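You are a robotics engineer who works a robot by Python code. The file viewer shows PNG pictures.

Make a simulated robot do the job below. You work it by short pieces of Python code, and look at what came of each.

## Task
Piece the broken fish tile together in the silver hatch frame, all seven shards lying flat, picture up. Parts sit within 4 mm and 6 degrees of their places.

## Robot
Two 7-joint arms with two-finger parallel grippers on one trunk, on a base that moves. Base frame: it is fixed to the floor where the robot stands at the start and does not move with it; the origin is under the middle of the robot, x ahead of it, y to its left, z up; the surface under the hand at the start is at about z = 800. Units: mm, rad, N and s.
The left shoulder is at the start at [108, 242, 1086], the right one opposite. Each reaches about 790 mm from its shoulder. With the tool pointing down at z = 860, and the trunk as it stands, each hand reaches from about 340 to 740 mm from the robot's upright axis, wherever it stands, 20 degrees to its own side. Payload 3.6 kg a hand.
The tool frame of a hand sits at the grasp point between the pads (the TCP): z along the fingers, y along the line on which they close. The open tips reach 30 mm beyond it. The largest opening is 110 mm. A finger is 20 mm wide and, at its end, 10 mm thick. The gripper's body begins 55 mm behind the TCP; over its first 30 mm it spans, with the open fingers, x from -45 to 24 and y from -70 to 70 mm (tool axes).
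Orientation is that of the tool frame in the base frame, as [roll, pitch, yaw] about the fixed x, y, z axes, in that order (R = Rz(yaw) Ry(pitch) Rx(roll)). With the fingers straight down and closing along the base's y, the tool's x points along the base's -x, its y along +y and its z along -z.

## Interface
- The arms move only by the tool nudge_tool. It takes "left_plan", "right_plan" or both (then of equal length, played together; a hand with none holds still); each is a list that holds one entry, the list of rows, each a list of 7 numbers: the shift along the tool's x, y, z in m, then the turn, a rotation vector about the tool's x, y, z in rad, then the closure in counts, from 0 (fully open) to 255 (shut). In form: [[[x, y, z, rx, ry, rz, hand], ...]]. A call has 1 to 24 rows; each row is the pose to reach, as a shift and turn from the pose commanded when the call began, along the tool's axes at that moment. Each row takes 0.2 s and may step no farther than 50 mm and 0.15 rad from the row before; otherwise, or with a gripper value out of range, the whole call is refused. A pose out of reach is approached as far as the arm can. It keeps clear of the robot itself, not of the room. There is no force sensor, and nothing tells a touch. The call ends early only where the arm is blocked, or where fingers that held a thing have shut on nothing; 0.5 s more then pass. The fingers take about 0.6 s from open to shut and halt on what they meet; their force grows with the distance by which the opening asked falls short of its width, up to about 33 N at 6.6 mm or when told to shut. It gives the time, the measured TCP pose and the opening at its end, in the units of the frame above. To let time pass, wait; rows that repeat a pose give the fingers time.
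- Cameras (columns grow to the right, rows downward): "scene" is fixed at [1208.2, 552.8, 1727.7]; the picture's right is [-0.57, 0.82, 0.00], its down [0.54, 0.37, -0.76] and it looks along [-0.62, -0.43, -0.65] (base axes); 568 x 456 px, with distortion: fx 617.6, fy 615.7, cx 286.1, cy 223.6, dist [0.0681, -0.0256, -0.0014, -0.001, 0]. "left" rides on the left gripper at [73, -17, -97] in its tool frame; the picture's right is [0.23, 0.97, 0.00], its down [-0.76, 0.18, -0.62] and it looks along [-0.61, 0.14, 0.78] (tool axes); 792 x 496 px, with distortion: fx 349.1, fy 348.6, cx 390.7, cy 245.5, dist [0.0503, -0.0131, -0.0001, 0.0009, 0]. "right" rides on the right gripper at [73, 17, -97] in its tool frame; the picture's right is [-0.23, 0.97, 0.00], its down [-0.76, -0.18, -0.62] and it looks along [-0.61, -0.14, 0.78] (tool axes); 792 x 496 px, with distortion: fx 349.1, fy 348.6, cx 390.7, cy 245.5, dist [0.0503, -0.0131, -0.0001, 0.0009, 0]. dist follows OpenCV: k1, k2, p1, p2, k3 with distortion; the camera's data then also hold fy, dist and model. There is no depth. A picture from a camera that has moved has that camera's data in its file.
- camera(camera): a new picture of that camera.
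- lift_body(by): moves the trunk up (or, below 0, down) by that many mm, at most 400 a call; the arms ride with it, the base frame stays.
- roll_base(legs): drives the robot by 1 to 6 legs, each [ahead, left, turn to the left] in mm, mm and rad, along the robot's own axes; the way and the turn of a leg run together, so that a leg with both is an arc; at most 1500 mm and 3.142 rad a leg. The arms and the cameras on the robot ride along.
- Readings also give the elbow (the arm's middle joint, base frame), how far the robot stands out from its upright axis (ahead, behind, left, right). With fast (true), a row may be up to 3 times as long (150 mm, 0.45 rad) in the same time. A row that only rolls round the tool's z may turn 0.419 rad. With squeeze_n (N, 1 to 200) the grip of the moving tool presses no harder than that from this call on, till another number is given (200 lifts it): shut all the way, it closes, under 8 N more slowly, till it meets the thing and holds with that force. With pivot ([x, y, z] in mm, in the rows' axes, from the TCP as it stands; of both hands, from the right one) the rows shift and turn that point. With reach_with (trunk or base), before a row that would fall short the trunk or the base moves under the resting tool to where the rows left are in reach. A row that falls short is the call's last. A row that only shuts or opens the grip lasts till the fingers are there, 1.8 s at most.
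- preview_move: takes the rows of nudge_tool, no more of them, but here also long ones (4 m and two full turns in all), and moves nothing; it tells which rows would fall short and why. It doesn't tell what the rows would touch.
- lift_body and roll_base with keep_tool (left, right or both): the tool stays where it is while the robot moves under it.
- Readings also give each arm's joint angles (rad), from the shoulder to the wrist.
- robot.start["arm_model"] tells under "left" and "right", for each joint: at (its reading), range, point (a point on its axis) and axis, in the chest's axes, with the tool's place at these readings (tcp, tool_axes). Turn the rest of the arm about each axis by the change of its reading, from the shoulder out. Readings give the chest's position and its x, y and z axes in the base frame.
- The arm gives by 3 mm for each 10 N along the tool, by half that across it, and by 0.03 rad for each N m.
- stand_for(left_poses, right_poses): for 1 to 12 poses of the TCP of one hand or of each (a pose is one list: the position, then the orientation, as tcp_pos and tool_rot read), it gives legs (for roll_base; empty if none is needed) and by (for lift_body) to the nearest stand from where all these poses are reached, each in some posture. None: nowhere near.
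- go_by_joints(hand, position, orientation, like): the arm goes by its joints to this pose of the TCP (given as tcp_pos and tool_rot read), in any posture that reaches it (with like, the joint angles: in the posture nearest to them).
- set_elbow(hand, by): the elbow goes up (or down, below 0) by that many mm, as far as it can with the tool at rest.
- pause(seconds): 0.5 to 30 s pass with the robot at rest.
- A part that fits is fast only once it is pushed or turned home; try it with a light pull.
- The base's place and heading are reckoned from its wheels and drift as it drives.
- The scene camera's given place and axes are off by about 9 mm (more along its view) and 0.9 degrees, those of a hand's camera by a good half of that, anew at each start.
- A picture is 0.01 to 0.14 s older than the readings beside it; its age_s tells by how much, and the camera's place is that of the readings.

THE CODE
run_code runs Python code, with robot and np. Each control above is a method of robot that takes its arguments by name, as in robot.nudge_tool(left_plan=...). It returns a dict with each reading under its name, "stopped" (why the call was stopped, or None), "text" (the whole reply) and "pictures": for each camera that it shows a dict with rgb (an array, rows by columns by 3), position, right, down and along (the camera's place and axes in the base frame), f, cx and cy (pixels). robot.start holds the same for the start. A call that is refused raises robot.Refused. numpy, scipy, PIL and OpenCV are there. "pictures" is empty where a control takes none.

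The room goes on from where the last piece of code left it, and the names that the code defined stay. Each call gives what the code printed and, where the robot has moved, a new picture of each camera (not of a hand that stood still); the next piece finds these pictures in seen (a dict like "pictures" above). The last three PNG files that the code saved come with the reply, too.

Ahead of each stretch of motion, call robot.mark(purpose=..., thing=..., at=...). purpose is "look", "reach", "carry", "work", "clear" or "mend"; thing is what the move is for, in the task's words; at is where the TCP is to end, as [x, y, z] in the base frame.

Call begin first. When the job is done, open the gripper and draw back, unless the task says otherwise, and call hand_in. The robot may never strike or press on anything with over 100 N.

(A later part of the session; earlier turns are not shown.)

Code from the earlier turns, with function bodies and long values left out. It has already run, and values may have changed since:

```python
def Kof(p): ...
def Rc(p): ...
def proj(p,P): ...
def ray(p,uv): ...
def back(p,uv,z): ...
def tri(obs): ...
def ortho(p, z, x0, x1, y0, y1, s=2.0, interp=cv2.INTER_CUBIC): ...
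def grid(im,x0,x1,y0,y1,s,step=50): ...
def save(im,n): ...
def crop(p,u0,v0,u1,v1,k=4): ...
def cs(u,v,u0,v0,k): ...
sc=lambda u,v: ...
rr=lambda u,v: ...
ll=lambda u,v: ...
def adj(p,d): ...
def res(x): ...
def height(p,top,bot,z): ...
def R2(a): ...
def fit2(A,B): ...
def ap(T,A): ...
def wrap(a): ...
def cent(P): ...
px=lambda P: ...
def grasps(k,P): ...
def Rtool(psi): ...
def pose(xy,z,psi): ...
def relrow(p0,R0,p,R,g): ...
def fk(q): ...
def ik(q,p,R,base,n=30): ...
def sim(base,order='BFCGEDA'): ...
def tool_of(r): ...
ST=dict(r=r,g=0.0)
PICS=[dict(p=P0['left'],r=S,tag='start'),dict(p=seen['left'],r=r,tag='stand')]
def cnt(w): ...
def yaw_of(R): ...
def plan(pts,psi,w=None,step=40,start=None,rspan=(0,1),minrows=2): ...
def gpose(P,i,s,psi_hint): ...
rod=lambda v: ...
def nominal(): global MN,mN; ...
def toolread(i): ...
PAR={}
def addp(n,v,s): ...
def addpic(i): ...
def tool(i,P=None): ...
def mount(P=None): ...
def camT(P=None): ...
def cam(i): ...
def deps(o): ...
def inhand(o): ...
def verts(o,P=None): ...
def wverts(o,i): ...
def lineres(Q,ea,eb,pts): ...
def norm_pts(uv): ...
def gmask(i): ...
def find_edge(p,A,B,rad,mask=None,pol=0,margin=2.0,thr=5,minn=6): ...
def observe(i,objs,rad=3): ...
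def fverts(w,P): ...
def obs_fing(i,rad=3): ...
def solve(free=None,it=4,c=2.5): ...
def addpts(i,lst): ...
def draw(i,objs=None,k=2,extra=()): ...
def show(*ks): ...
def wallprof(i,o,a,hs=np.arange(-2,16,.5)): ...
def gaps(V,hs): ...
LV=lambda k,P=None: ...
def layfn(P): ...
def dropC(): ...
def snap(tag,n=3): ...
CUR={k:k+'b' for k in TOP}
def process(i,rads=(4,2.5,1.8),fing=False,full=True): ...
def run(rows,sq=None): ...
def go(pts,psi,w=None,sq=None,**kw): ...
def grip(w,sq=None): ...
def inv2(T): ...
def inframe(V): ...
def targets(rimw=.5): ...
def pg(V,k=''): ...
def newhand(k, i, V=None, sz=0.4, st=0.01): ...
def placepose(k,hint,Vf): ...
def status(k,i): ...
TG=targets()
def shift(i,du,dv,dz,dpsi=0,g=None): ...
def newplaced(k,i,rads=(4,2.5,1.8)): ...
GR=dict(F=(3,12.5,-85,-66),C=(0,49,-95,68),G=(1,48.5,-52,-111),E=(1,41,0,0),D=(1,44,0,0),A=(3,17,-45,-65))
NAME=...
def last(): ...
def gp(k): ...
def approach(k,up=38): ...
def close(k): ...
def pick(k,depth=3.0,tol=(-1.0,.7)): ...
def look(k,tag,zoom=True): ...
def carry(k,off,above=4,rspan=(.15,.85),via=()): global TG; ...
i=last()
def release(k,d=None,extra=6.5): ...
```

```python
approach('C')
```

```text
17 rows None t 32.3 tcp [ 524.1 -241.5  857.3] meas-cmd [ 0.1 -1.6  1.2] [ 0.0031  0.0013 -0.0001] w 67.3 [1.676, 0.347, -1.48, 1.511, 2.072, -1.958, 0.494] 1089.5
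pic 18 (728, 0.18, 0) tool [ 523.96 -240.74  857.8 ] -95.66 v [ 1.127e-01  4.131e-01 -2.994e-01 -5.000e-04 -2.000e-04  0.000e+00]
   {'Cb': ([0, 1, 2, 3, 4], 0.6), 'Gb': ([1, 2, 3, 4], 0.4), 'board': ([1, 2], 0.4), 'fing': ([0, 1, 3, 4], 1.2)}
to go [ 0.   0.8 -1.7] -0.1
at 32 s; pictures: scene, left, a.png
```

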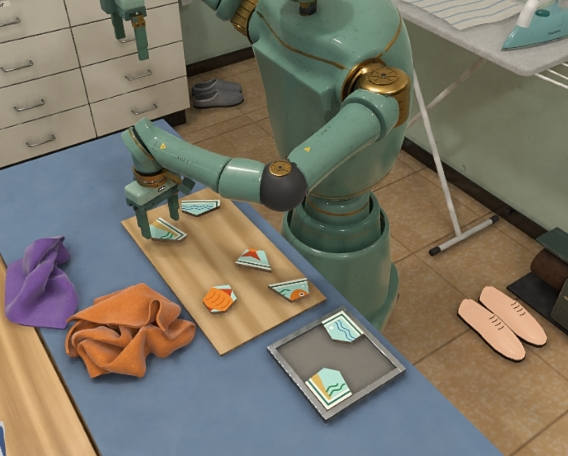

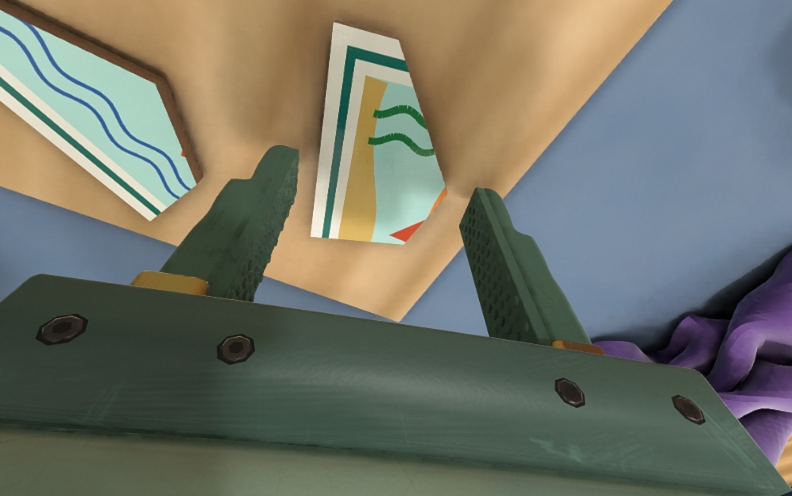

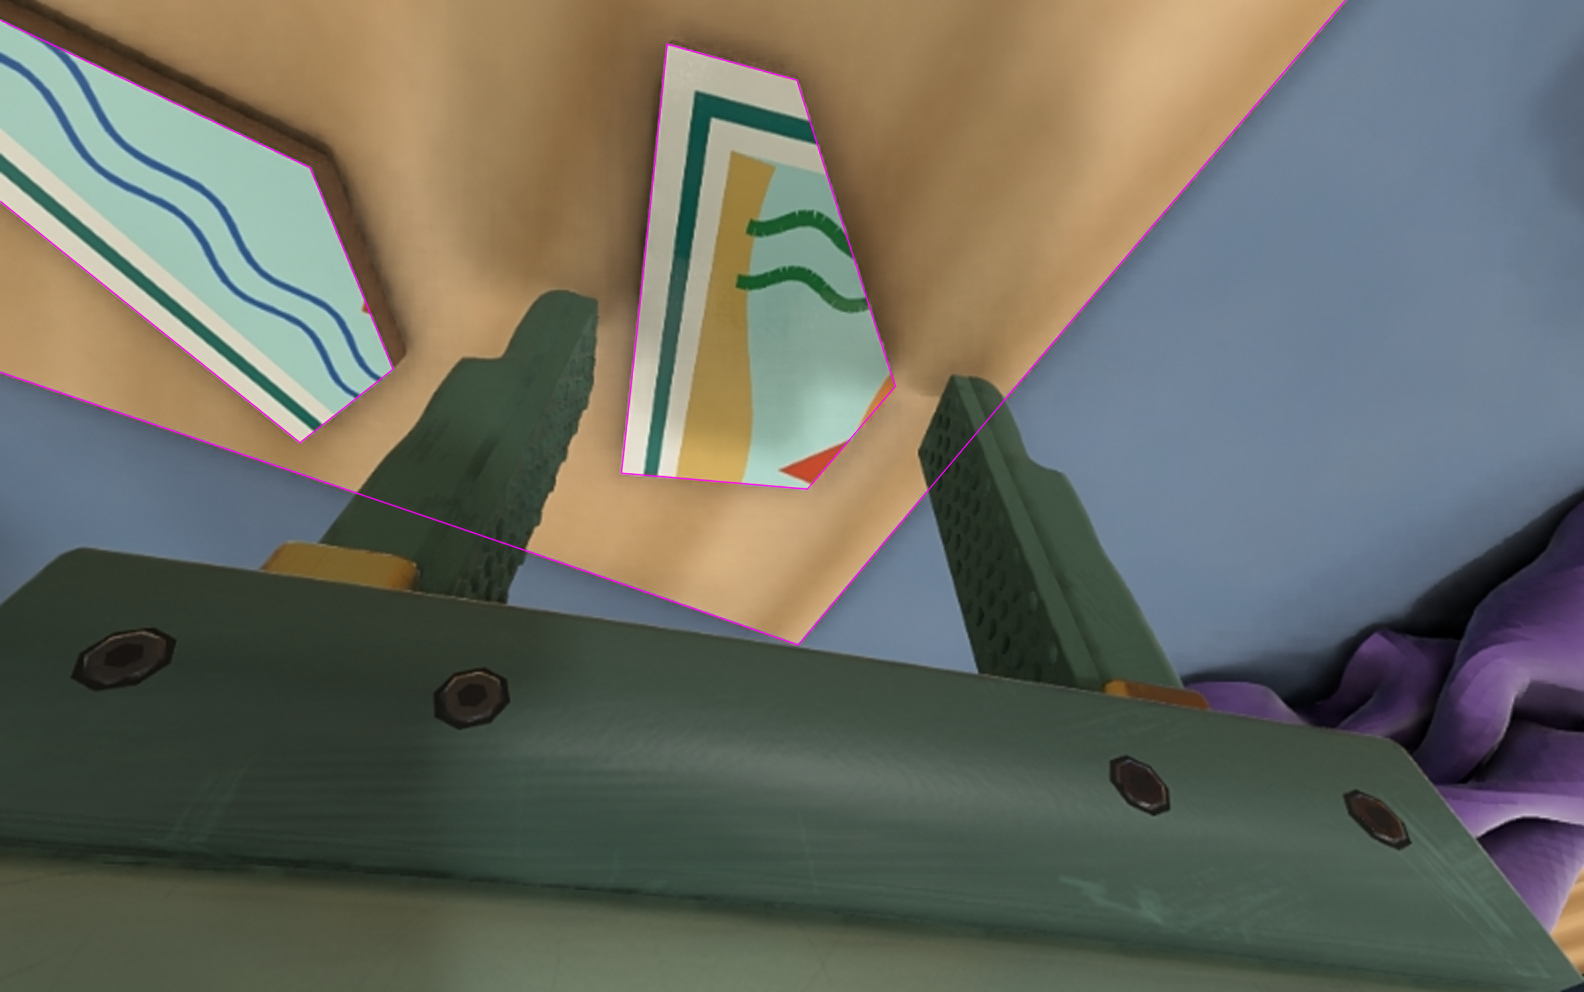

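```python
pick('C',depth=2.8,tol=(-1.2,.5))
```

```text
3 rows None t 33.3 tcp [ 524.8 -240.6  842.2] meas-cmd [ 0.8 -0.6 -1.4] [0.0012 0.0015 0.0028] w 67.3 [1.642, 0.344, -1.482, 1.501, 2.03, -1.936, 0.475] 1089.5
pic 19 None tool [ 524.65 -240.77  842.6 ] -95.61 v [-4.461e-01 -5.505e-01 -2.499e-01 -6.000e-04 -5.000e-04 -3.000e-04]
   {'Cb': ([0, 1, 2, 3, 4], 0.7), 'Gb': ([1, 2, 3, 4], 0.4), 'board': ([1, 2], 0.3)}
err [ 0.66 -0.81 -0.79]
1 rows None t 34.8 tcp [ 524.9 -240.2  842.5] meas-cmd [ 0.9 -0.2 -1.1] [-0.0064  0.0063  0.0008] w 55.9 [1.639, 0.349, -1.477, 1.503, 2.028, -1.93, 0.468] 1089.5
pic 20 (772, 0.18, 0) tool [ 524.8  -240.25  842.92] -95.64 v [ 7.079e-01  8.350e-02 -3.378e-01  1.000e-04 -8.000e-04 -0.000e+00]
   {'Cb22': ([0, 1, 2, 3, 4], 0.5), 'Gb': ([1, 2, 3, 4], 0.2), 'board': ([1, 2], 0.3)}
[[50.0, -28.1, 26.5], [-38.5, -28.2, 27.1], [-33.3, 16.5, 26.8], [-1.2, 28.3, 26.6], [49.9, -6.4, 26.4]]
at 35 s; pictures: scene, left, a.png
```

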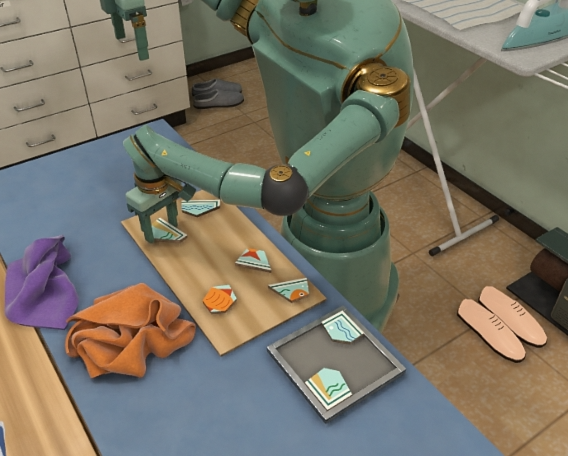

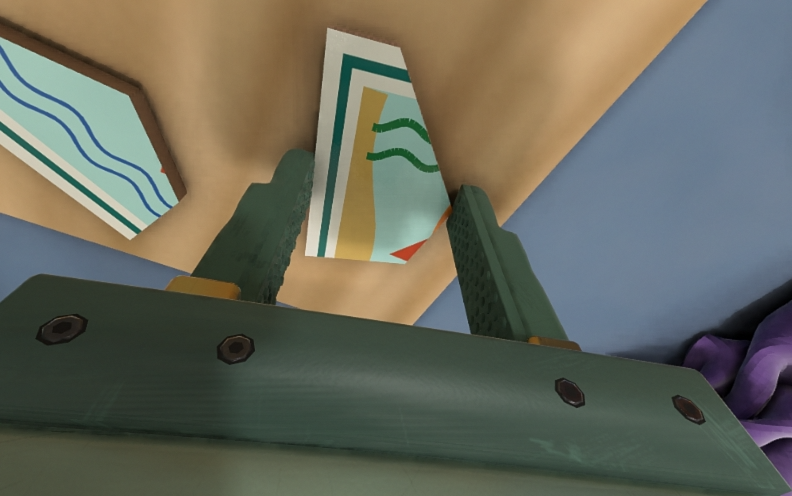

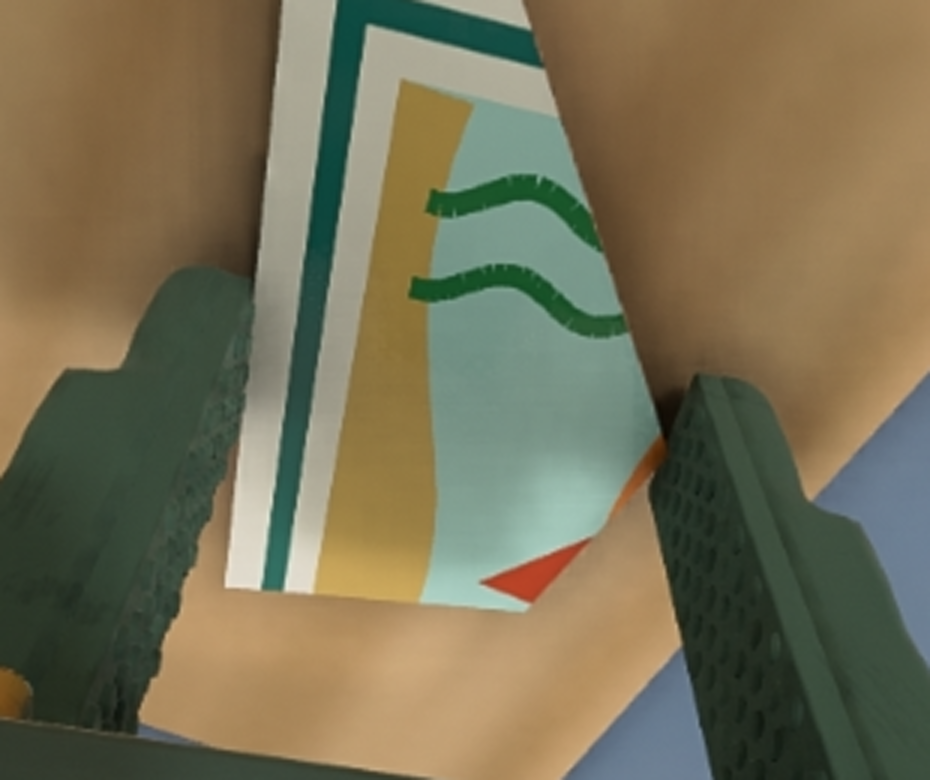

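```python
carry('C',[0,1.3],above=6.5,rspan=(.05,.97));pg(TG)
```

```text
in hand [ 2.6236e+01  4.7841e+01 -2.0000e-03 -2.6688e+01  5.0000e-03  7.0000e-03]
24 rows None t 40.1 tcp [629.4 199.3 855.4] meas-cmd [1.5 0.7 0.2] [ 0.0041 -0.0033  0.0015] w 55.9 [1.819, 1.353, -1.693, 1.541, 2.101, -1.737, 2.293] 1089.7
pic 21 (808, 0.19, 0) tool [628.67 199.13 855.52] 69.09 v [-5.014e-01 -5.904e-01  1.188e-01 -1.000e-04 -5.000e-04 -7.000e-04]
   {'Ch24': ([0, 1, 2, 3, 4], 0.2), 'Bp15': ([0, 2, 3], 0.8), 'Fp21': ([0, 1, 2, 3, 4], 0.6), 'fi': ([2, 3], 0.9), 'fo': ([0, 2, 3], 0.8)}
in hand [ 2.6081e+01  4.7882e+01 -3.0000e-03 -2.6646e+01  2.0000e-03  9.0000e-03]
{'BC': [0.4, 0.4], 'C|0': [0.8, 0.8], 'C|4': [1.1, 1.1]}
off target [0.47 0.59] -0.0 top-rim [15.  14.7 14.7 14.8 15. ] tips-rim 11.46
tool-cmd [0.79 0.51 0.29]
{'CD': [0.9, 0.9], 'BE': [0.9, 0.9], 'BC': [1.0, 0.9], 'EG': [0.9, 0.9], 'FG': [1.0, 1.0], 'DF': [1.0, 0.9], 'AB': [0.9, 0.9], 'AE': [1.0, 1.0], 'AG': [1.0, 1.0], 'AF': [0.9, 0.8], 'AD': [1.0, 1.1], 'AC': [1.0, 1.1], 'C|0': [0.3, 0.3], 'C|4': [0.7, 0.7], 'B|0': [0.6, 0.6], 'B|1': [0.3, 0.3], 'E|0': [0.3, 0.3], 'G|0': [0.6, 0.6], 'G|1': [0.3, 0.3], 'F|0': [0.7, 0.5], 'F|1': [0.3, 0.1], 'D|0': [0.3, 0.3]}
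at 40 s; pictures: scene, left, a.png
```

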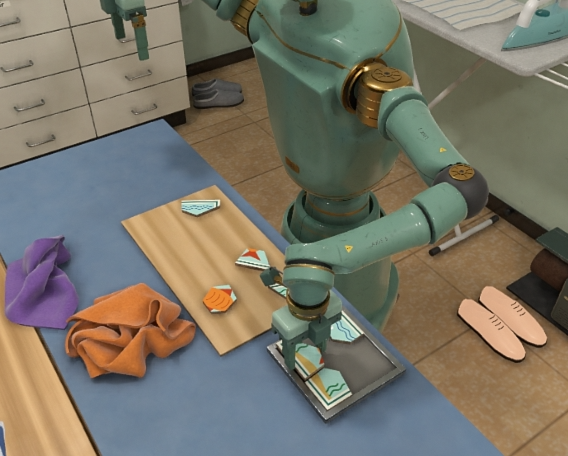

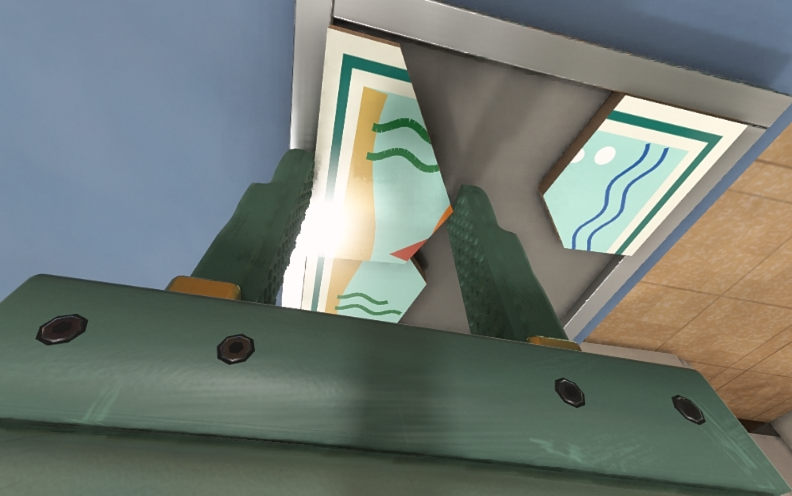

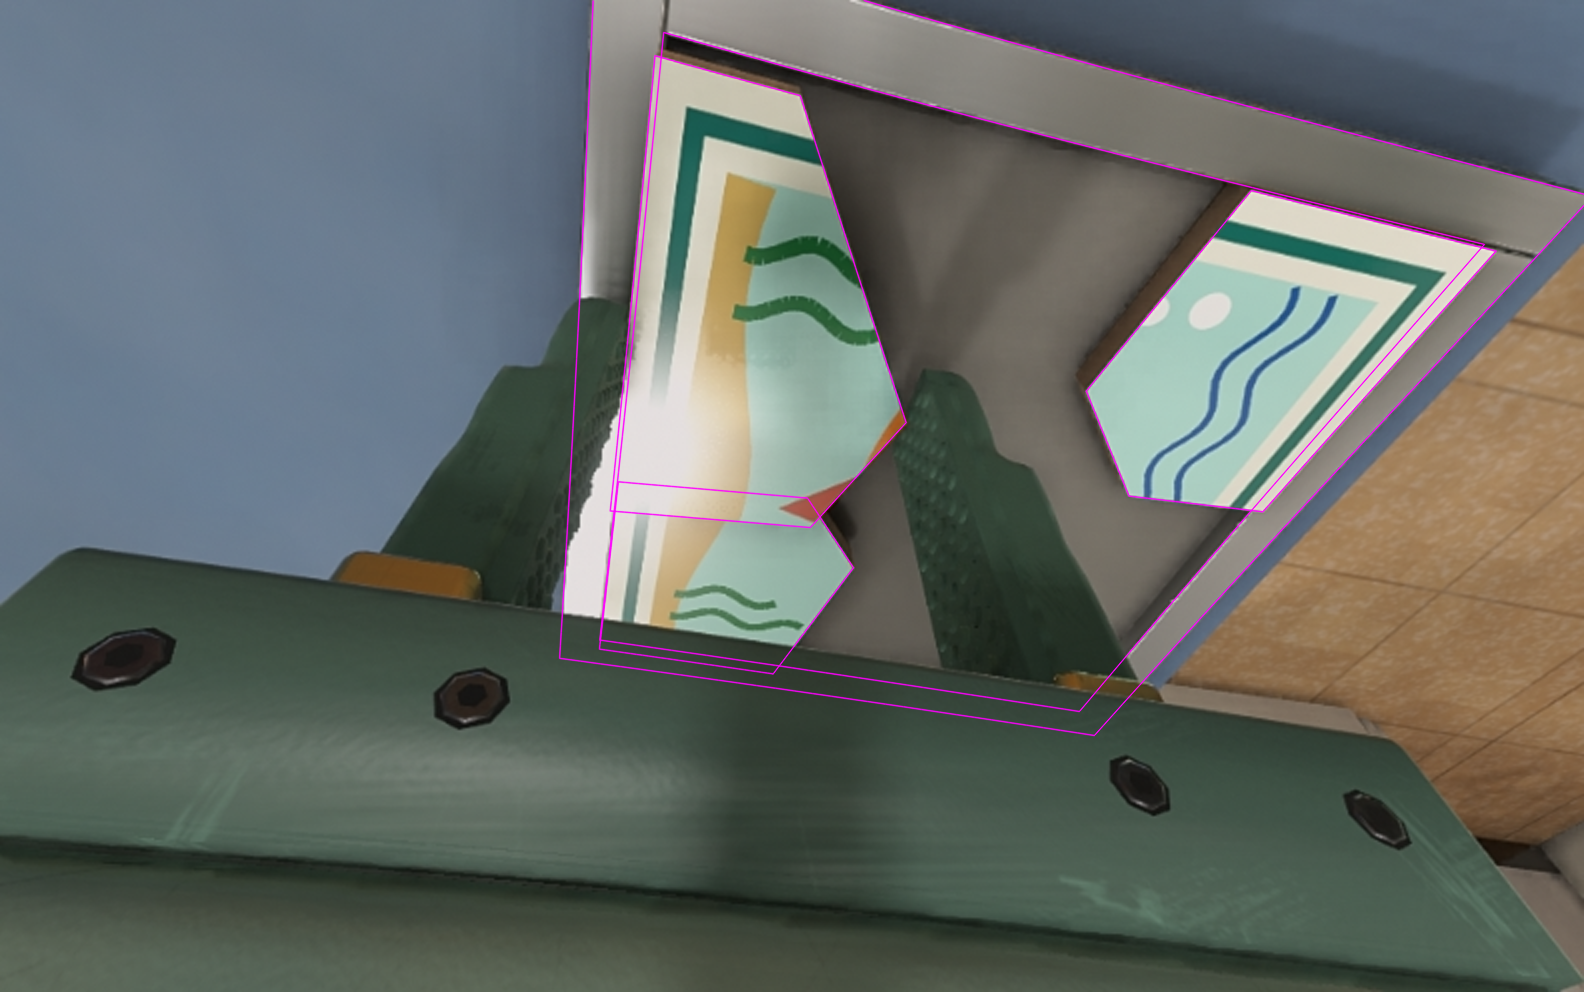

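```python
i=last();ST['cmd']=tool(i)
run([shift(i,-.7,.4,-2),shift(i,-.7,.4,-5.3)])
look('C','half')
```

```text
2 rows None t 41.0 tcp [628.4 197.9 850.2] meas-cmd [ 0.4 -0.7 -0. ] [ 0.0001 -0.001   0.0007] w 55.9 [1.808, 1.354, -1.695, 1.546, 2.091, -1.719, 2.29] 1089.7
pic 22 (844, 0.19, 0) tool [627.37 198.23 850.85] 69.03 v [-8.240e-02  3.097e-01  2.378e-01 -2.000e-04 -2.000e-04 -5.000e-04]
   {'Ch25': ([0, 1, 2, 3, 4], 0.1), 'Bp15': ([0, 2, 3], 1.2), 'Fp21': ([0, 1, 2, 3, 4], 0.5), 'fi': ([2, 3], 1.0), 'fo': ([0, 2, 3], 0.9)}
in hand [ 2.6105e+01  4.7899e+01 -3.0000e-03 -2.6561e+01 -1.0000e-03  1.0000e-02]
{'BC': [1.6, 1.5], 'C|0': [1.8, 1.8], 'C|4': [-0.1, -0.1]}
off target [-0.75  1.54] -0.05 top-rim [10.6 10.2 10.  10.1 10.5] tips-rim 6.82
tool-cmd [-0.67 -0.39  0.63]
at 41 s; pictures: scene, left, a.png
```

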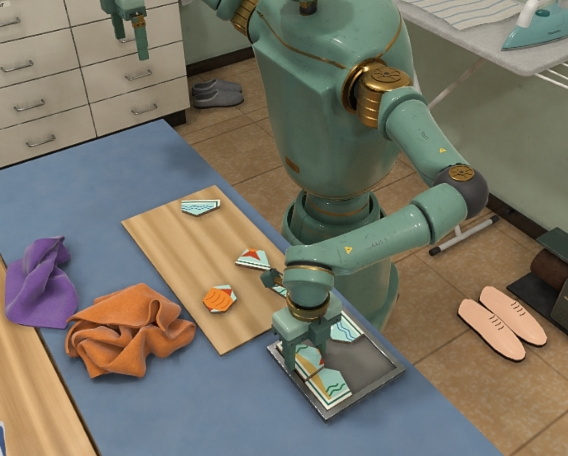

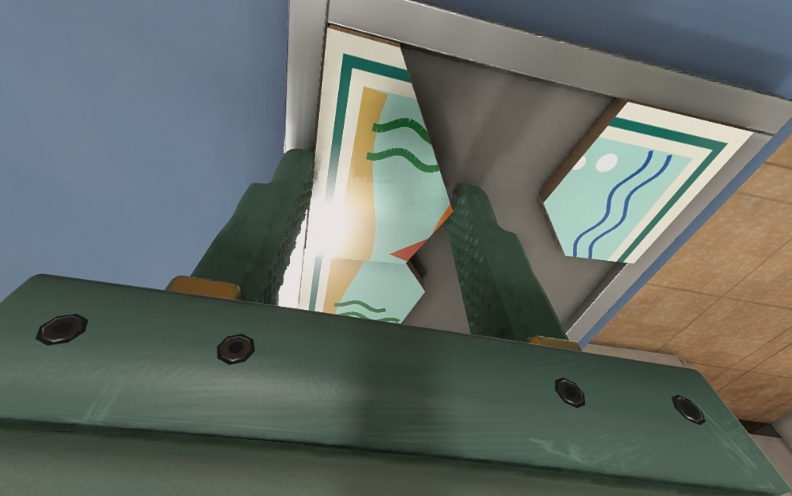

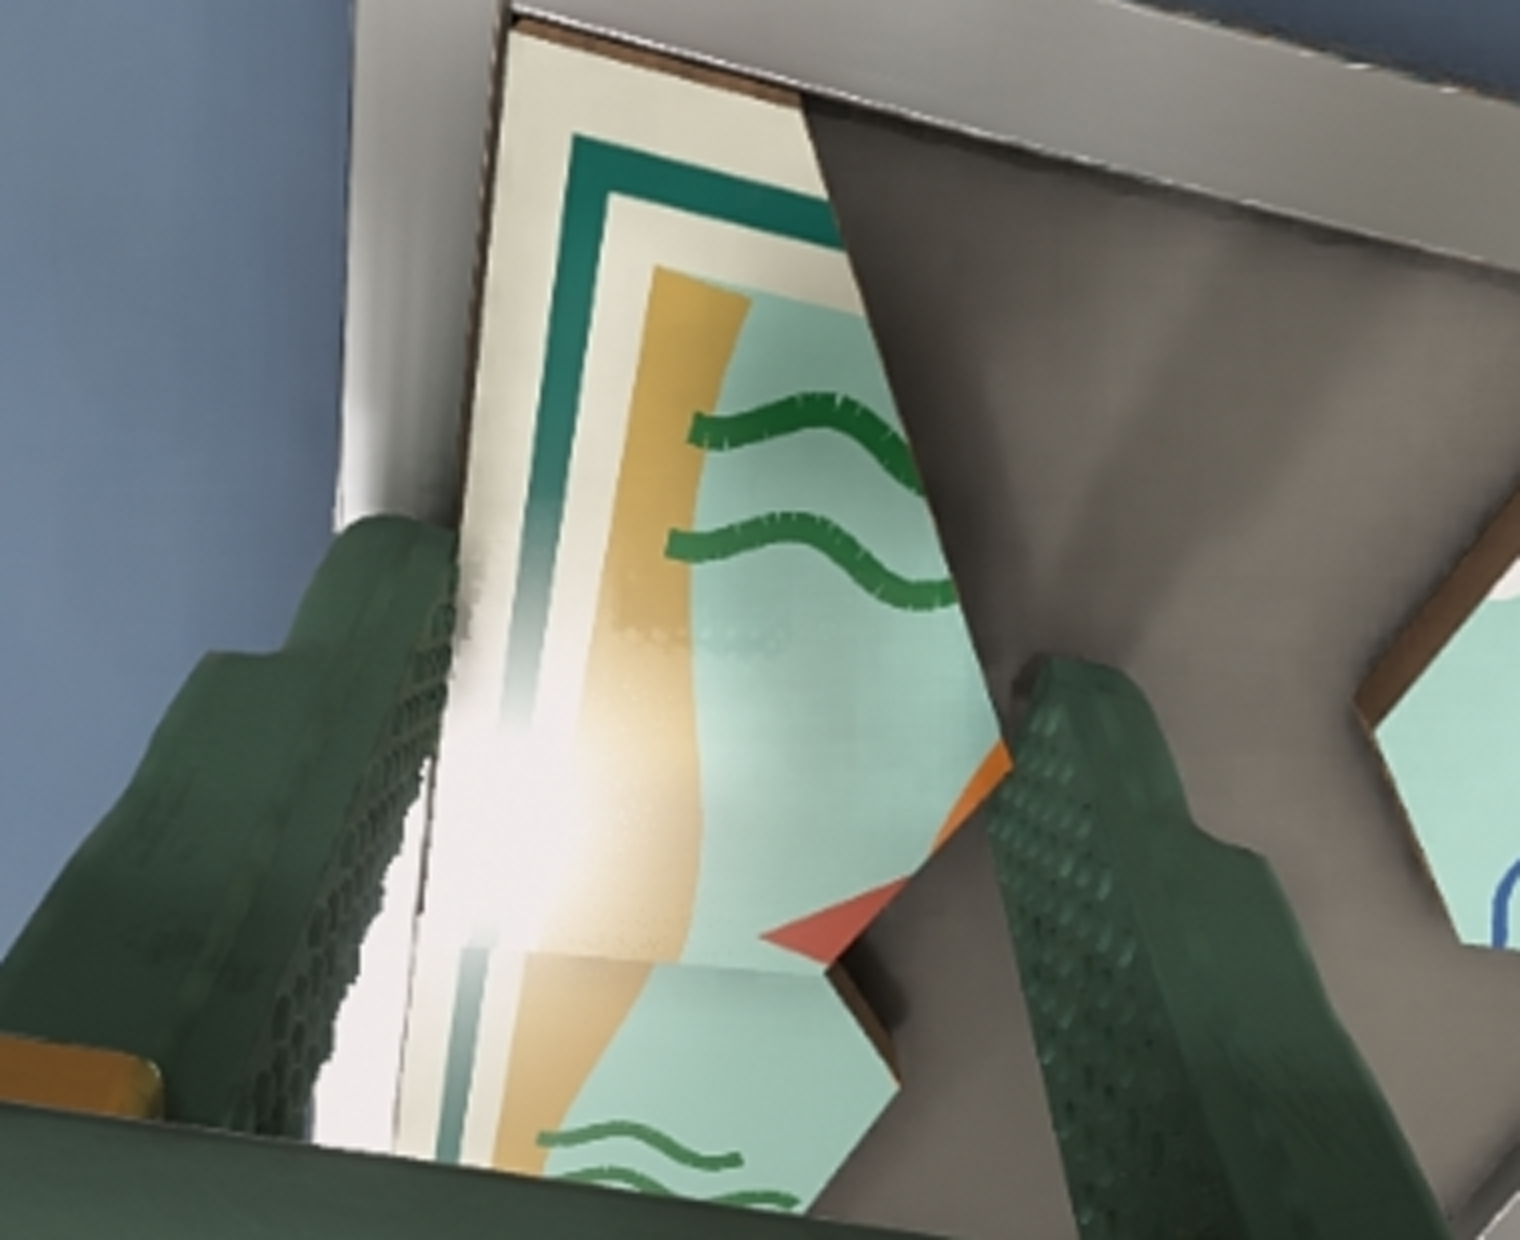

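```python
i=last();ST['cmd']=tool(i)
run([shift(i,1.0,-.1,-.8),shift(i,1.0,-.2,-3.6),shift(i,.8,-1.7,-5.6)])
look('C','in')
```

```text
3 rows None t 41.8 tcp [629.3 198.3 844.5] meas-cmd [ 0.1 -0.1 -0.7] [0.0007 0.0014 0.0017] w 55.9 [1.794, 1.346, -1.696, 1.532, 2.082, -1.7, 2.278] 1089.7
pic 23 (878, 0.2, 0) tool [629.26 198.49 845.25] 69.07 v [-0.1609  0.0959 -0.1638 -0.     -0.0005 -0.0004]
   {'Ch26': ([0, 1, 2, 3, 4], 0.5), 'Bp15': ([0, 3], 1.1), 'Fp21': ([0, 1, 2, 3, 4], 0.9), 'fi': ([2, 3], 0.9), 'fo': ([0, 2, 3], 0.8)}
in hand [ 2.6137e+01  4.7915e+01 -2.0000e-03 -2.6696e+01 -1.0000e-03  7.0000e-03]
{'BC': [0.8, 0.8], 'C|0': [0.2, 0.2], 'C|4': [0.9, 0.9]}
off target [ 0.23 -0.08] -0.0 top-rim [4.7 4.5 4.4 4.4 4.6] tips-rim 1.21
tool-cmd [0.02 0.12 0.  ]
at 42 s; pictures: scene, left, a.png
```

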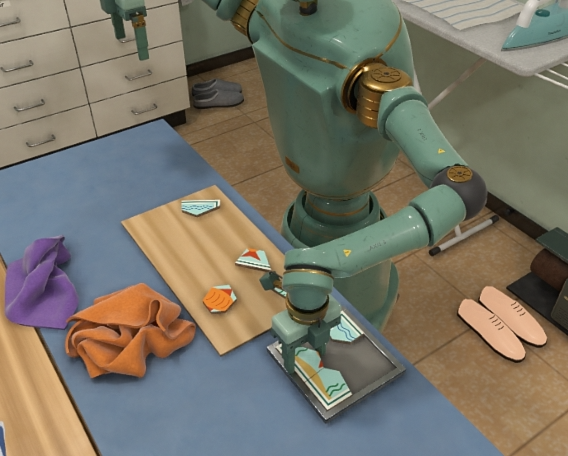

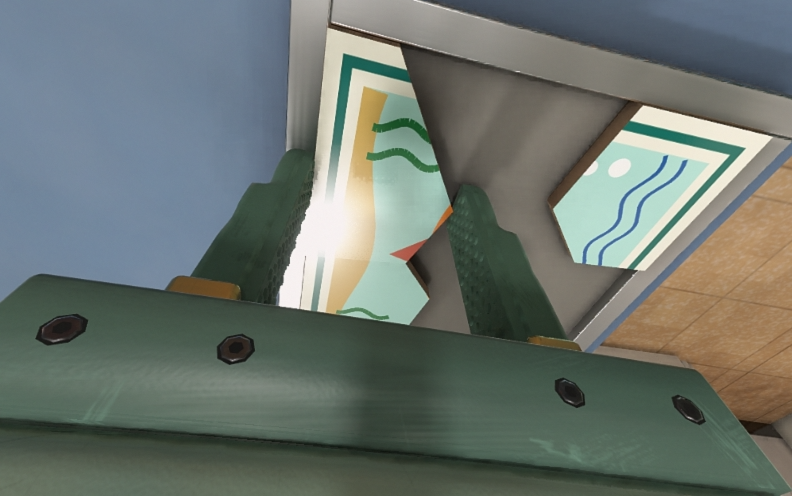

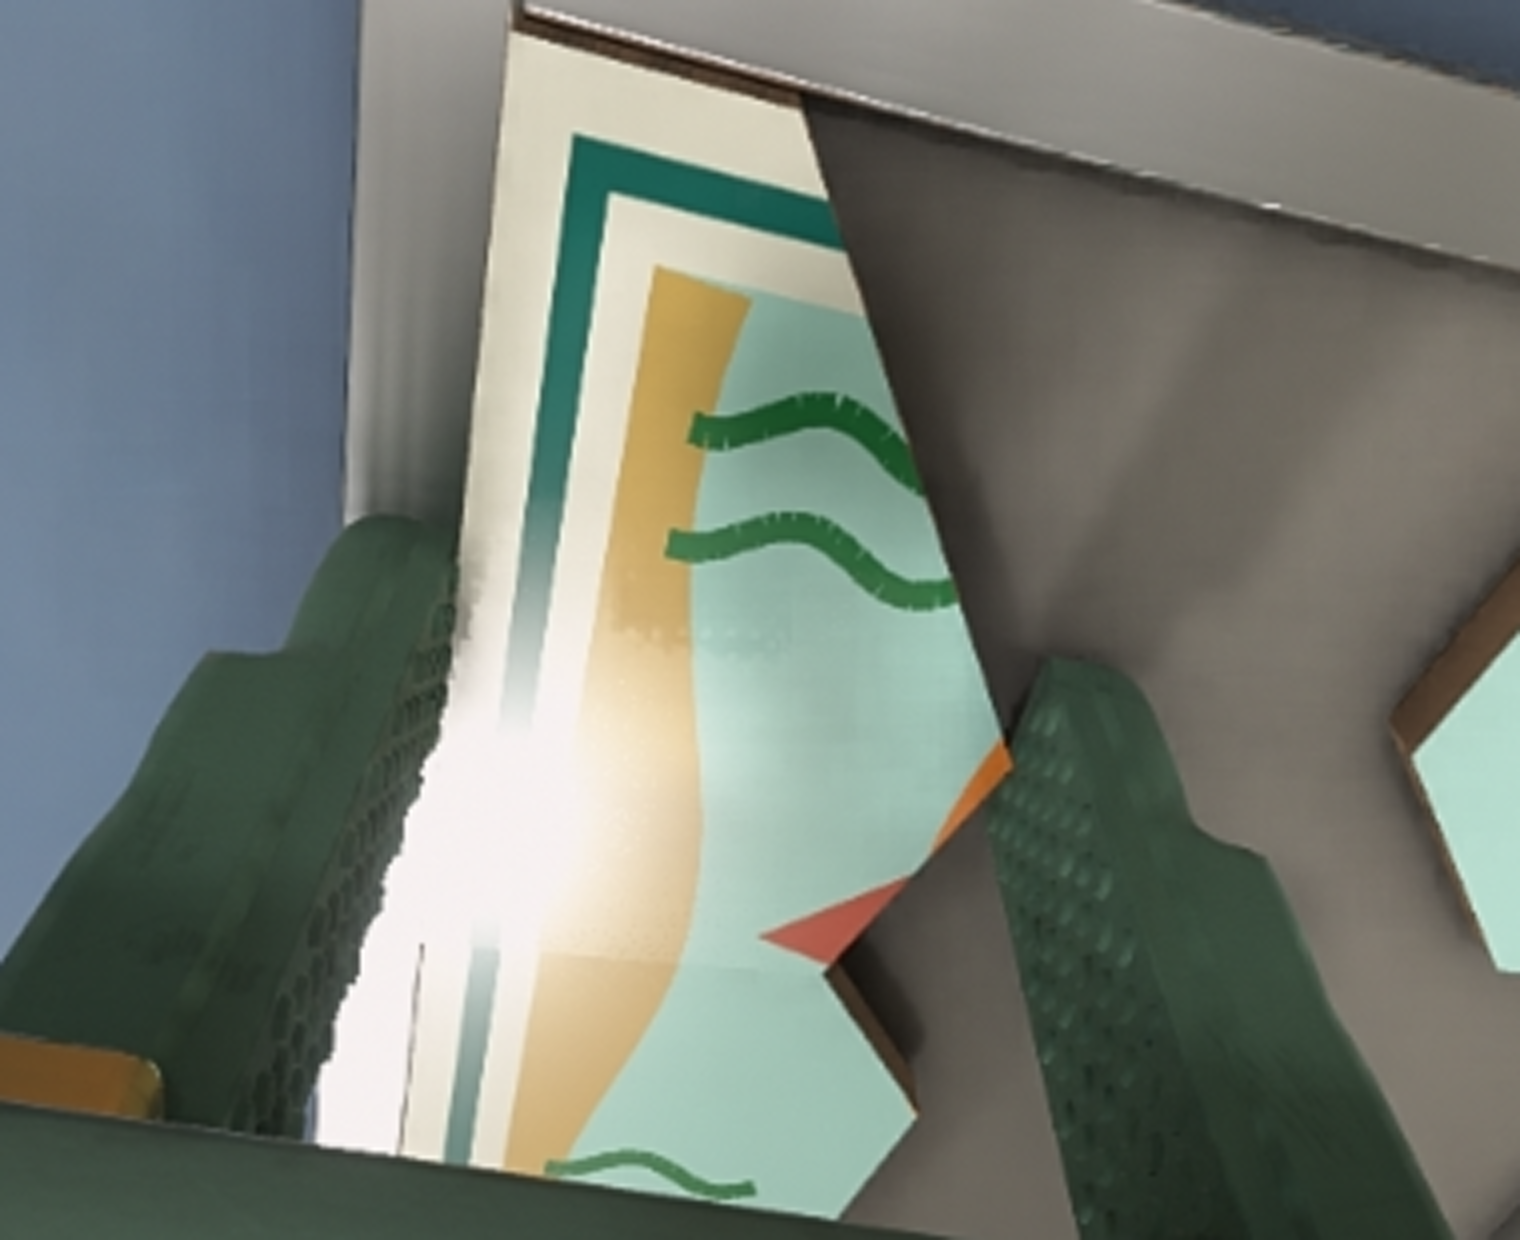

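```python
release('C')
```

```text
1 rows None t 42.4 tcp [629.7 198.1 844.4] meas-cmd [ 0.4 -0.4 -0.8] [-0.0006 -0.0014  0.0011] w 62.8 [1.794, 1.346, -1.696, 1.531, 2.082, -1.7, 2.276] 1089.7
pic 24 (914, 0.21, 0) tool [629.68 198.26 845.24] 69.04 v [-0.1944  0.041  -0.1582  0.0002  0.0002 -0.0008]
   {'Cp27': ([0, 1, 2, 3, 4], 1.8), 'Bp15': ([0, 3, 4], 2.4), 'Fp21': ([0, 1, 2, 3, 4], 0.7), 'fi': ([2, 3], 1.0), 'fo': ([0, 2, 3], 0.8)}
{'BC': [0.9, 1.0], 'C|0': [0.1, 0.4], 'C|4': [0.9, 0.9]}
off target [ 0.11 -0.07] 0.15 top-rim [3.5 3.5 3.5 3.5 3.5] tips-rim 1.22
tool-cmd [ 0.42 -0.23 -0.01]
at 42 s; pictures: scene, left, a.png
```

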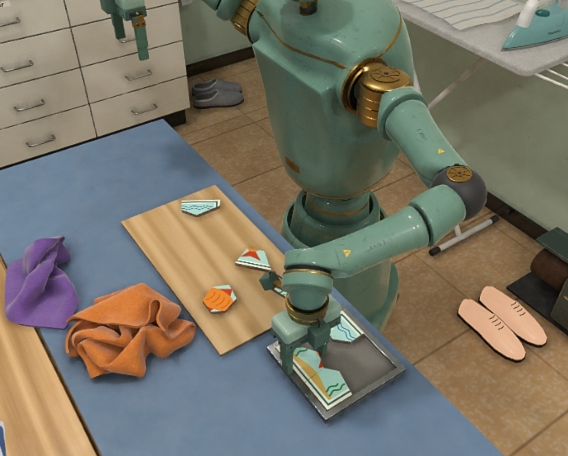

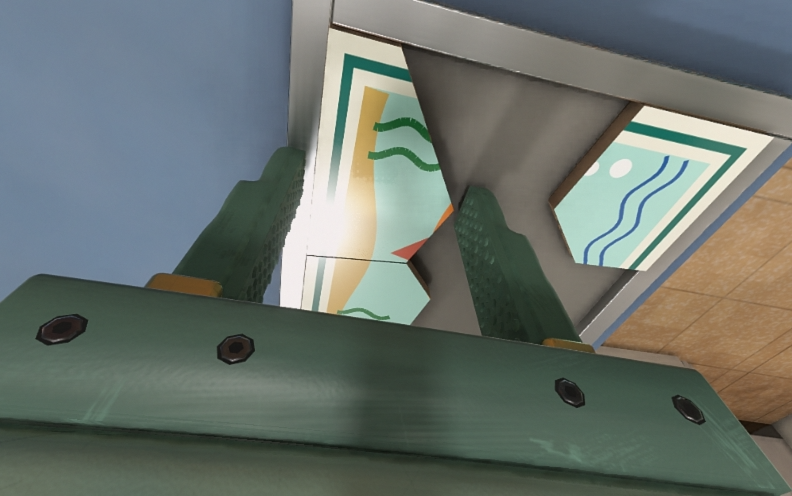

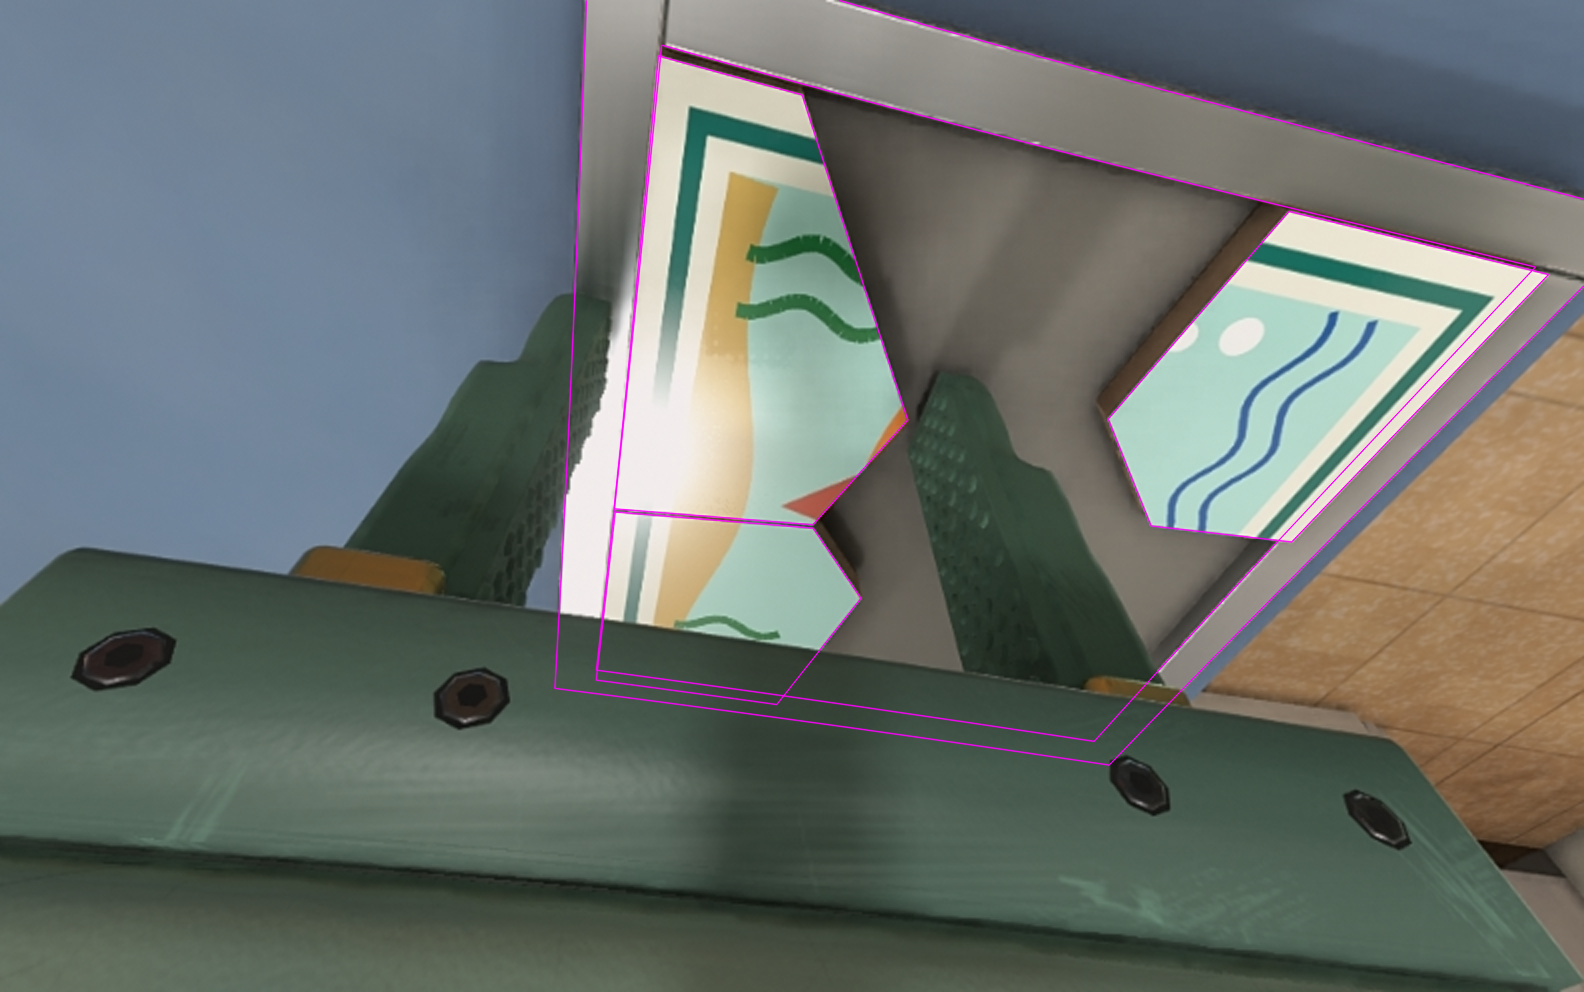

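```python
approach('G')
```

```text
20 rows None t 47.0 tcp [ 416.9 -230.3  855.8] meas-cmd [-0.1 -0.7 -0.4] [-0.0034 -0.0006  0.0026] w 62.8 [1.737, 0.375, -1.604, 1.909, 2.065, -1.857, 1.578] 1089.9
pic 25 (938, 0.21, 0) tool [ 416.38 -228.96  856.92] -52.52 v [0.1722 0.369  0.1495 0.     0.     0.    ]
   {'Gb': ([0, 1, 2, 3, 4], 0.4), 'board': ([0, 1, 2], 0.6), 'fing': ([0, 1, 3, 4], 1.1)}
to go [ 0.6 -0.7 -0.7] -0.2
at 47 s; pictures: scene, left, a.png
```

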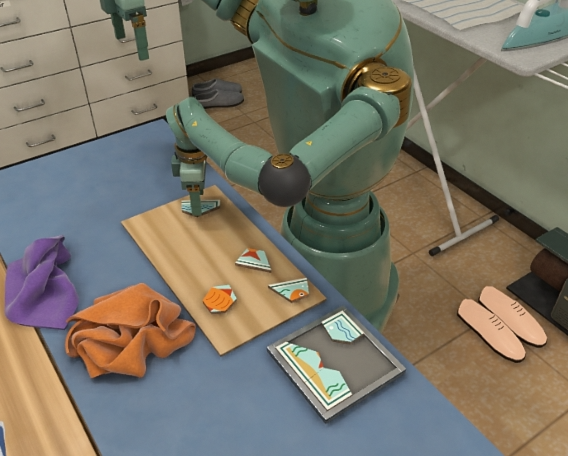

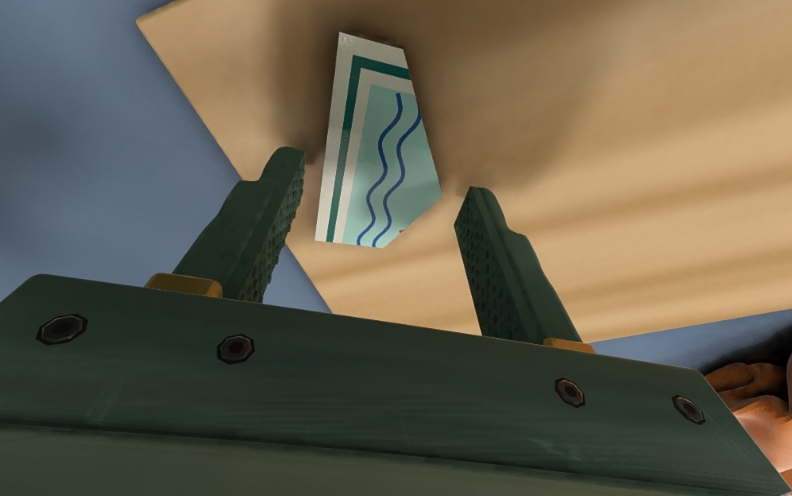

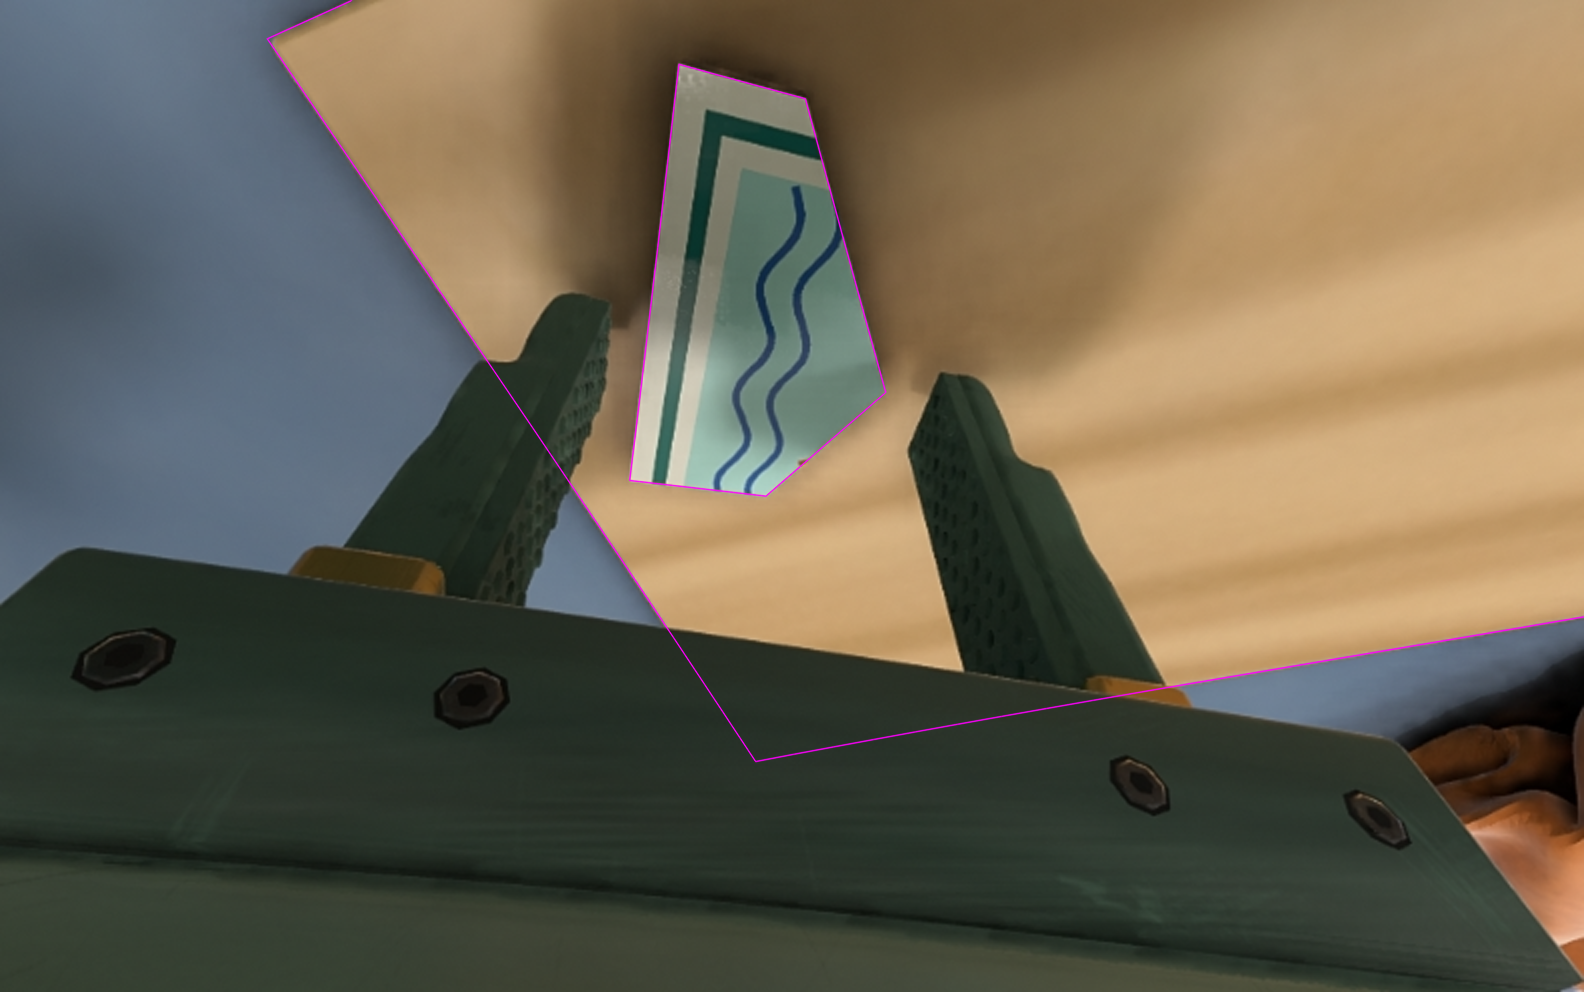

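```python
pick('G',depth=3.0,tol=(-1.1,.6))
```

```text
3 rows None t 48.1 tcp [ 416.8 -230.6  843.4] meas-cmd [-0.2 -0.9 -0. ] [ 0.0002 -0.0019 -0.0045] w 62.8 [1.71, 0.365, -1.616, 1.897, 2.026, -1.847, 1.564] 1089.9
pic 26 None tool [ 416.46 -230.21  843.5 ] -53.04 v [ 0.0389  0.0364 -0.0549  0.0008 -0.0012 -0.0006]
   {'Gb': ([0, 1, 2, 3, 4], 0.6), 'board': ([0, 1, 2], 1.0)}
err [-0.53 -0.53  0.29]
1 rows None t 49.6 tcp [ 416.4 -230.8  843.7] meas-cmd [-0.6 -1.1  0.3] [ 0.0018 -0.0007 -0.0045] w 51.7 [1.712, 0.365, -1.616, 1.895, 2.032, -1.845, 1.564] 1089.9
pic 27 (970, 0.2, 0) tool [ 415.79 -230.68  843.42] -52.94 v [-2.651e-01  2.870e-02 -6.014e-01  2.000e-04  1.000e-04 -1.000e-04]
   {'Gb28': ([0, 1, 2, 3, 4], 0.6), 'board': ([0, 1, 2], 0.2)}
[[48.8, -4.8, 27.2], [48.8, -26.1, 27.2], [-38.9, -26.0, 27.1], [-36.1, 7.0, 27.1], [-1.6, 26.3, 27.2]]
at 50 s; pictures: scene, left, a.png
```

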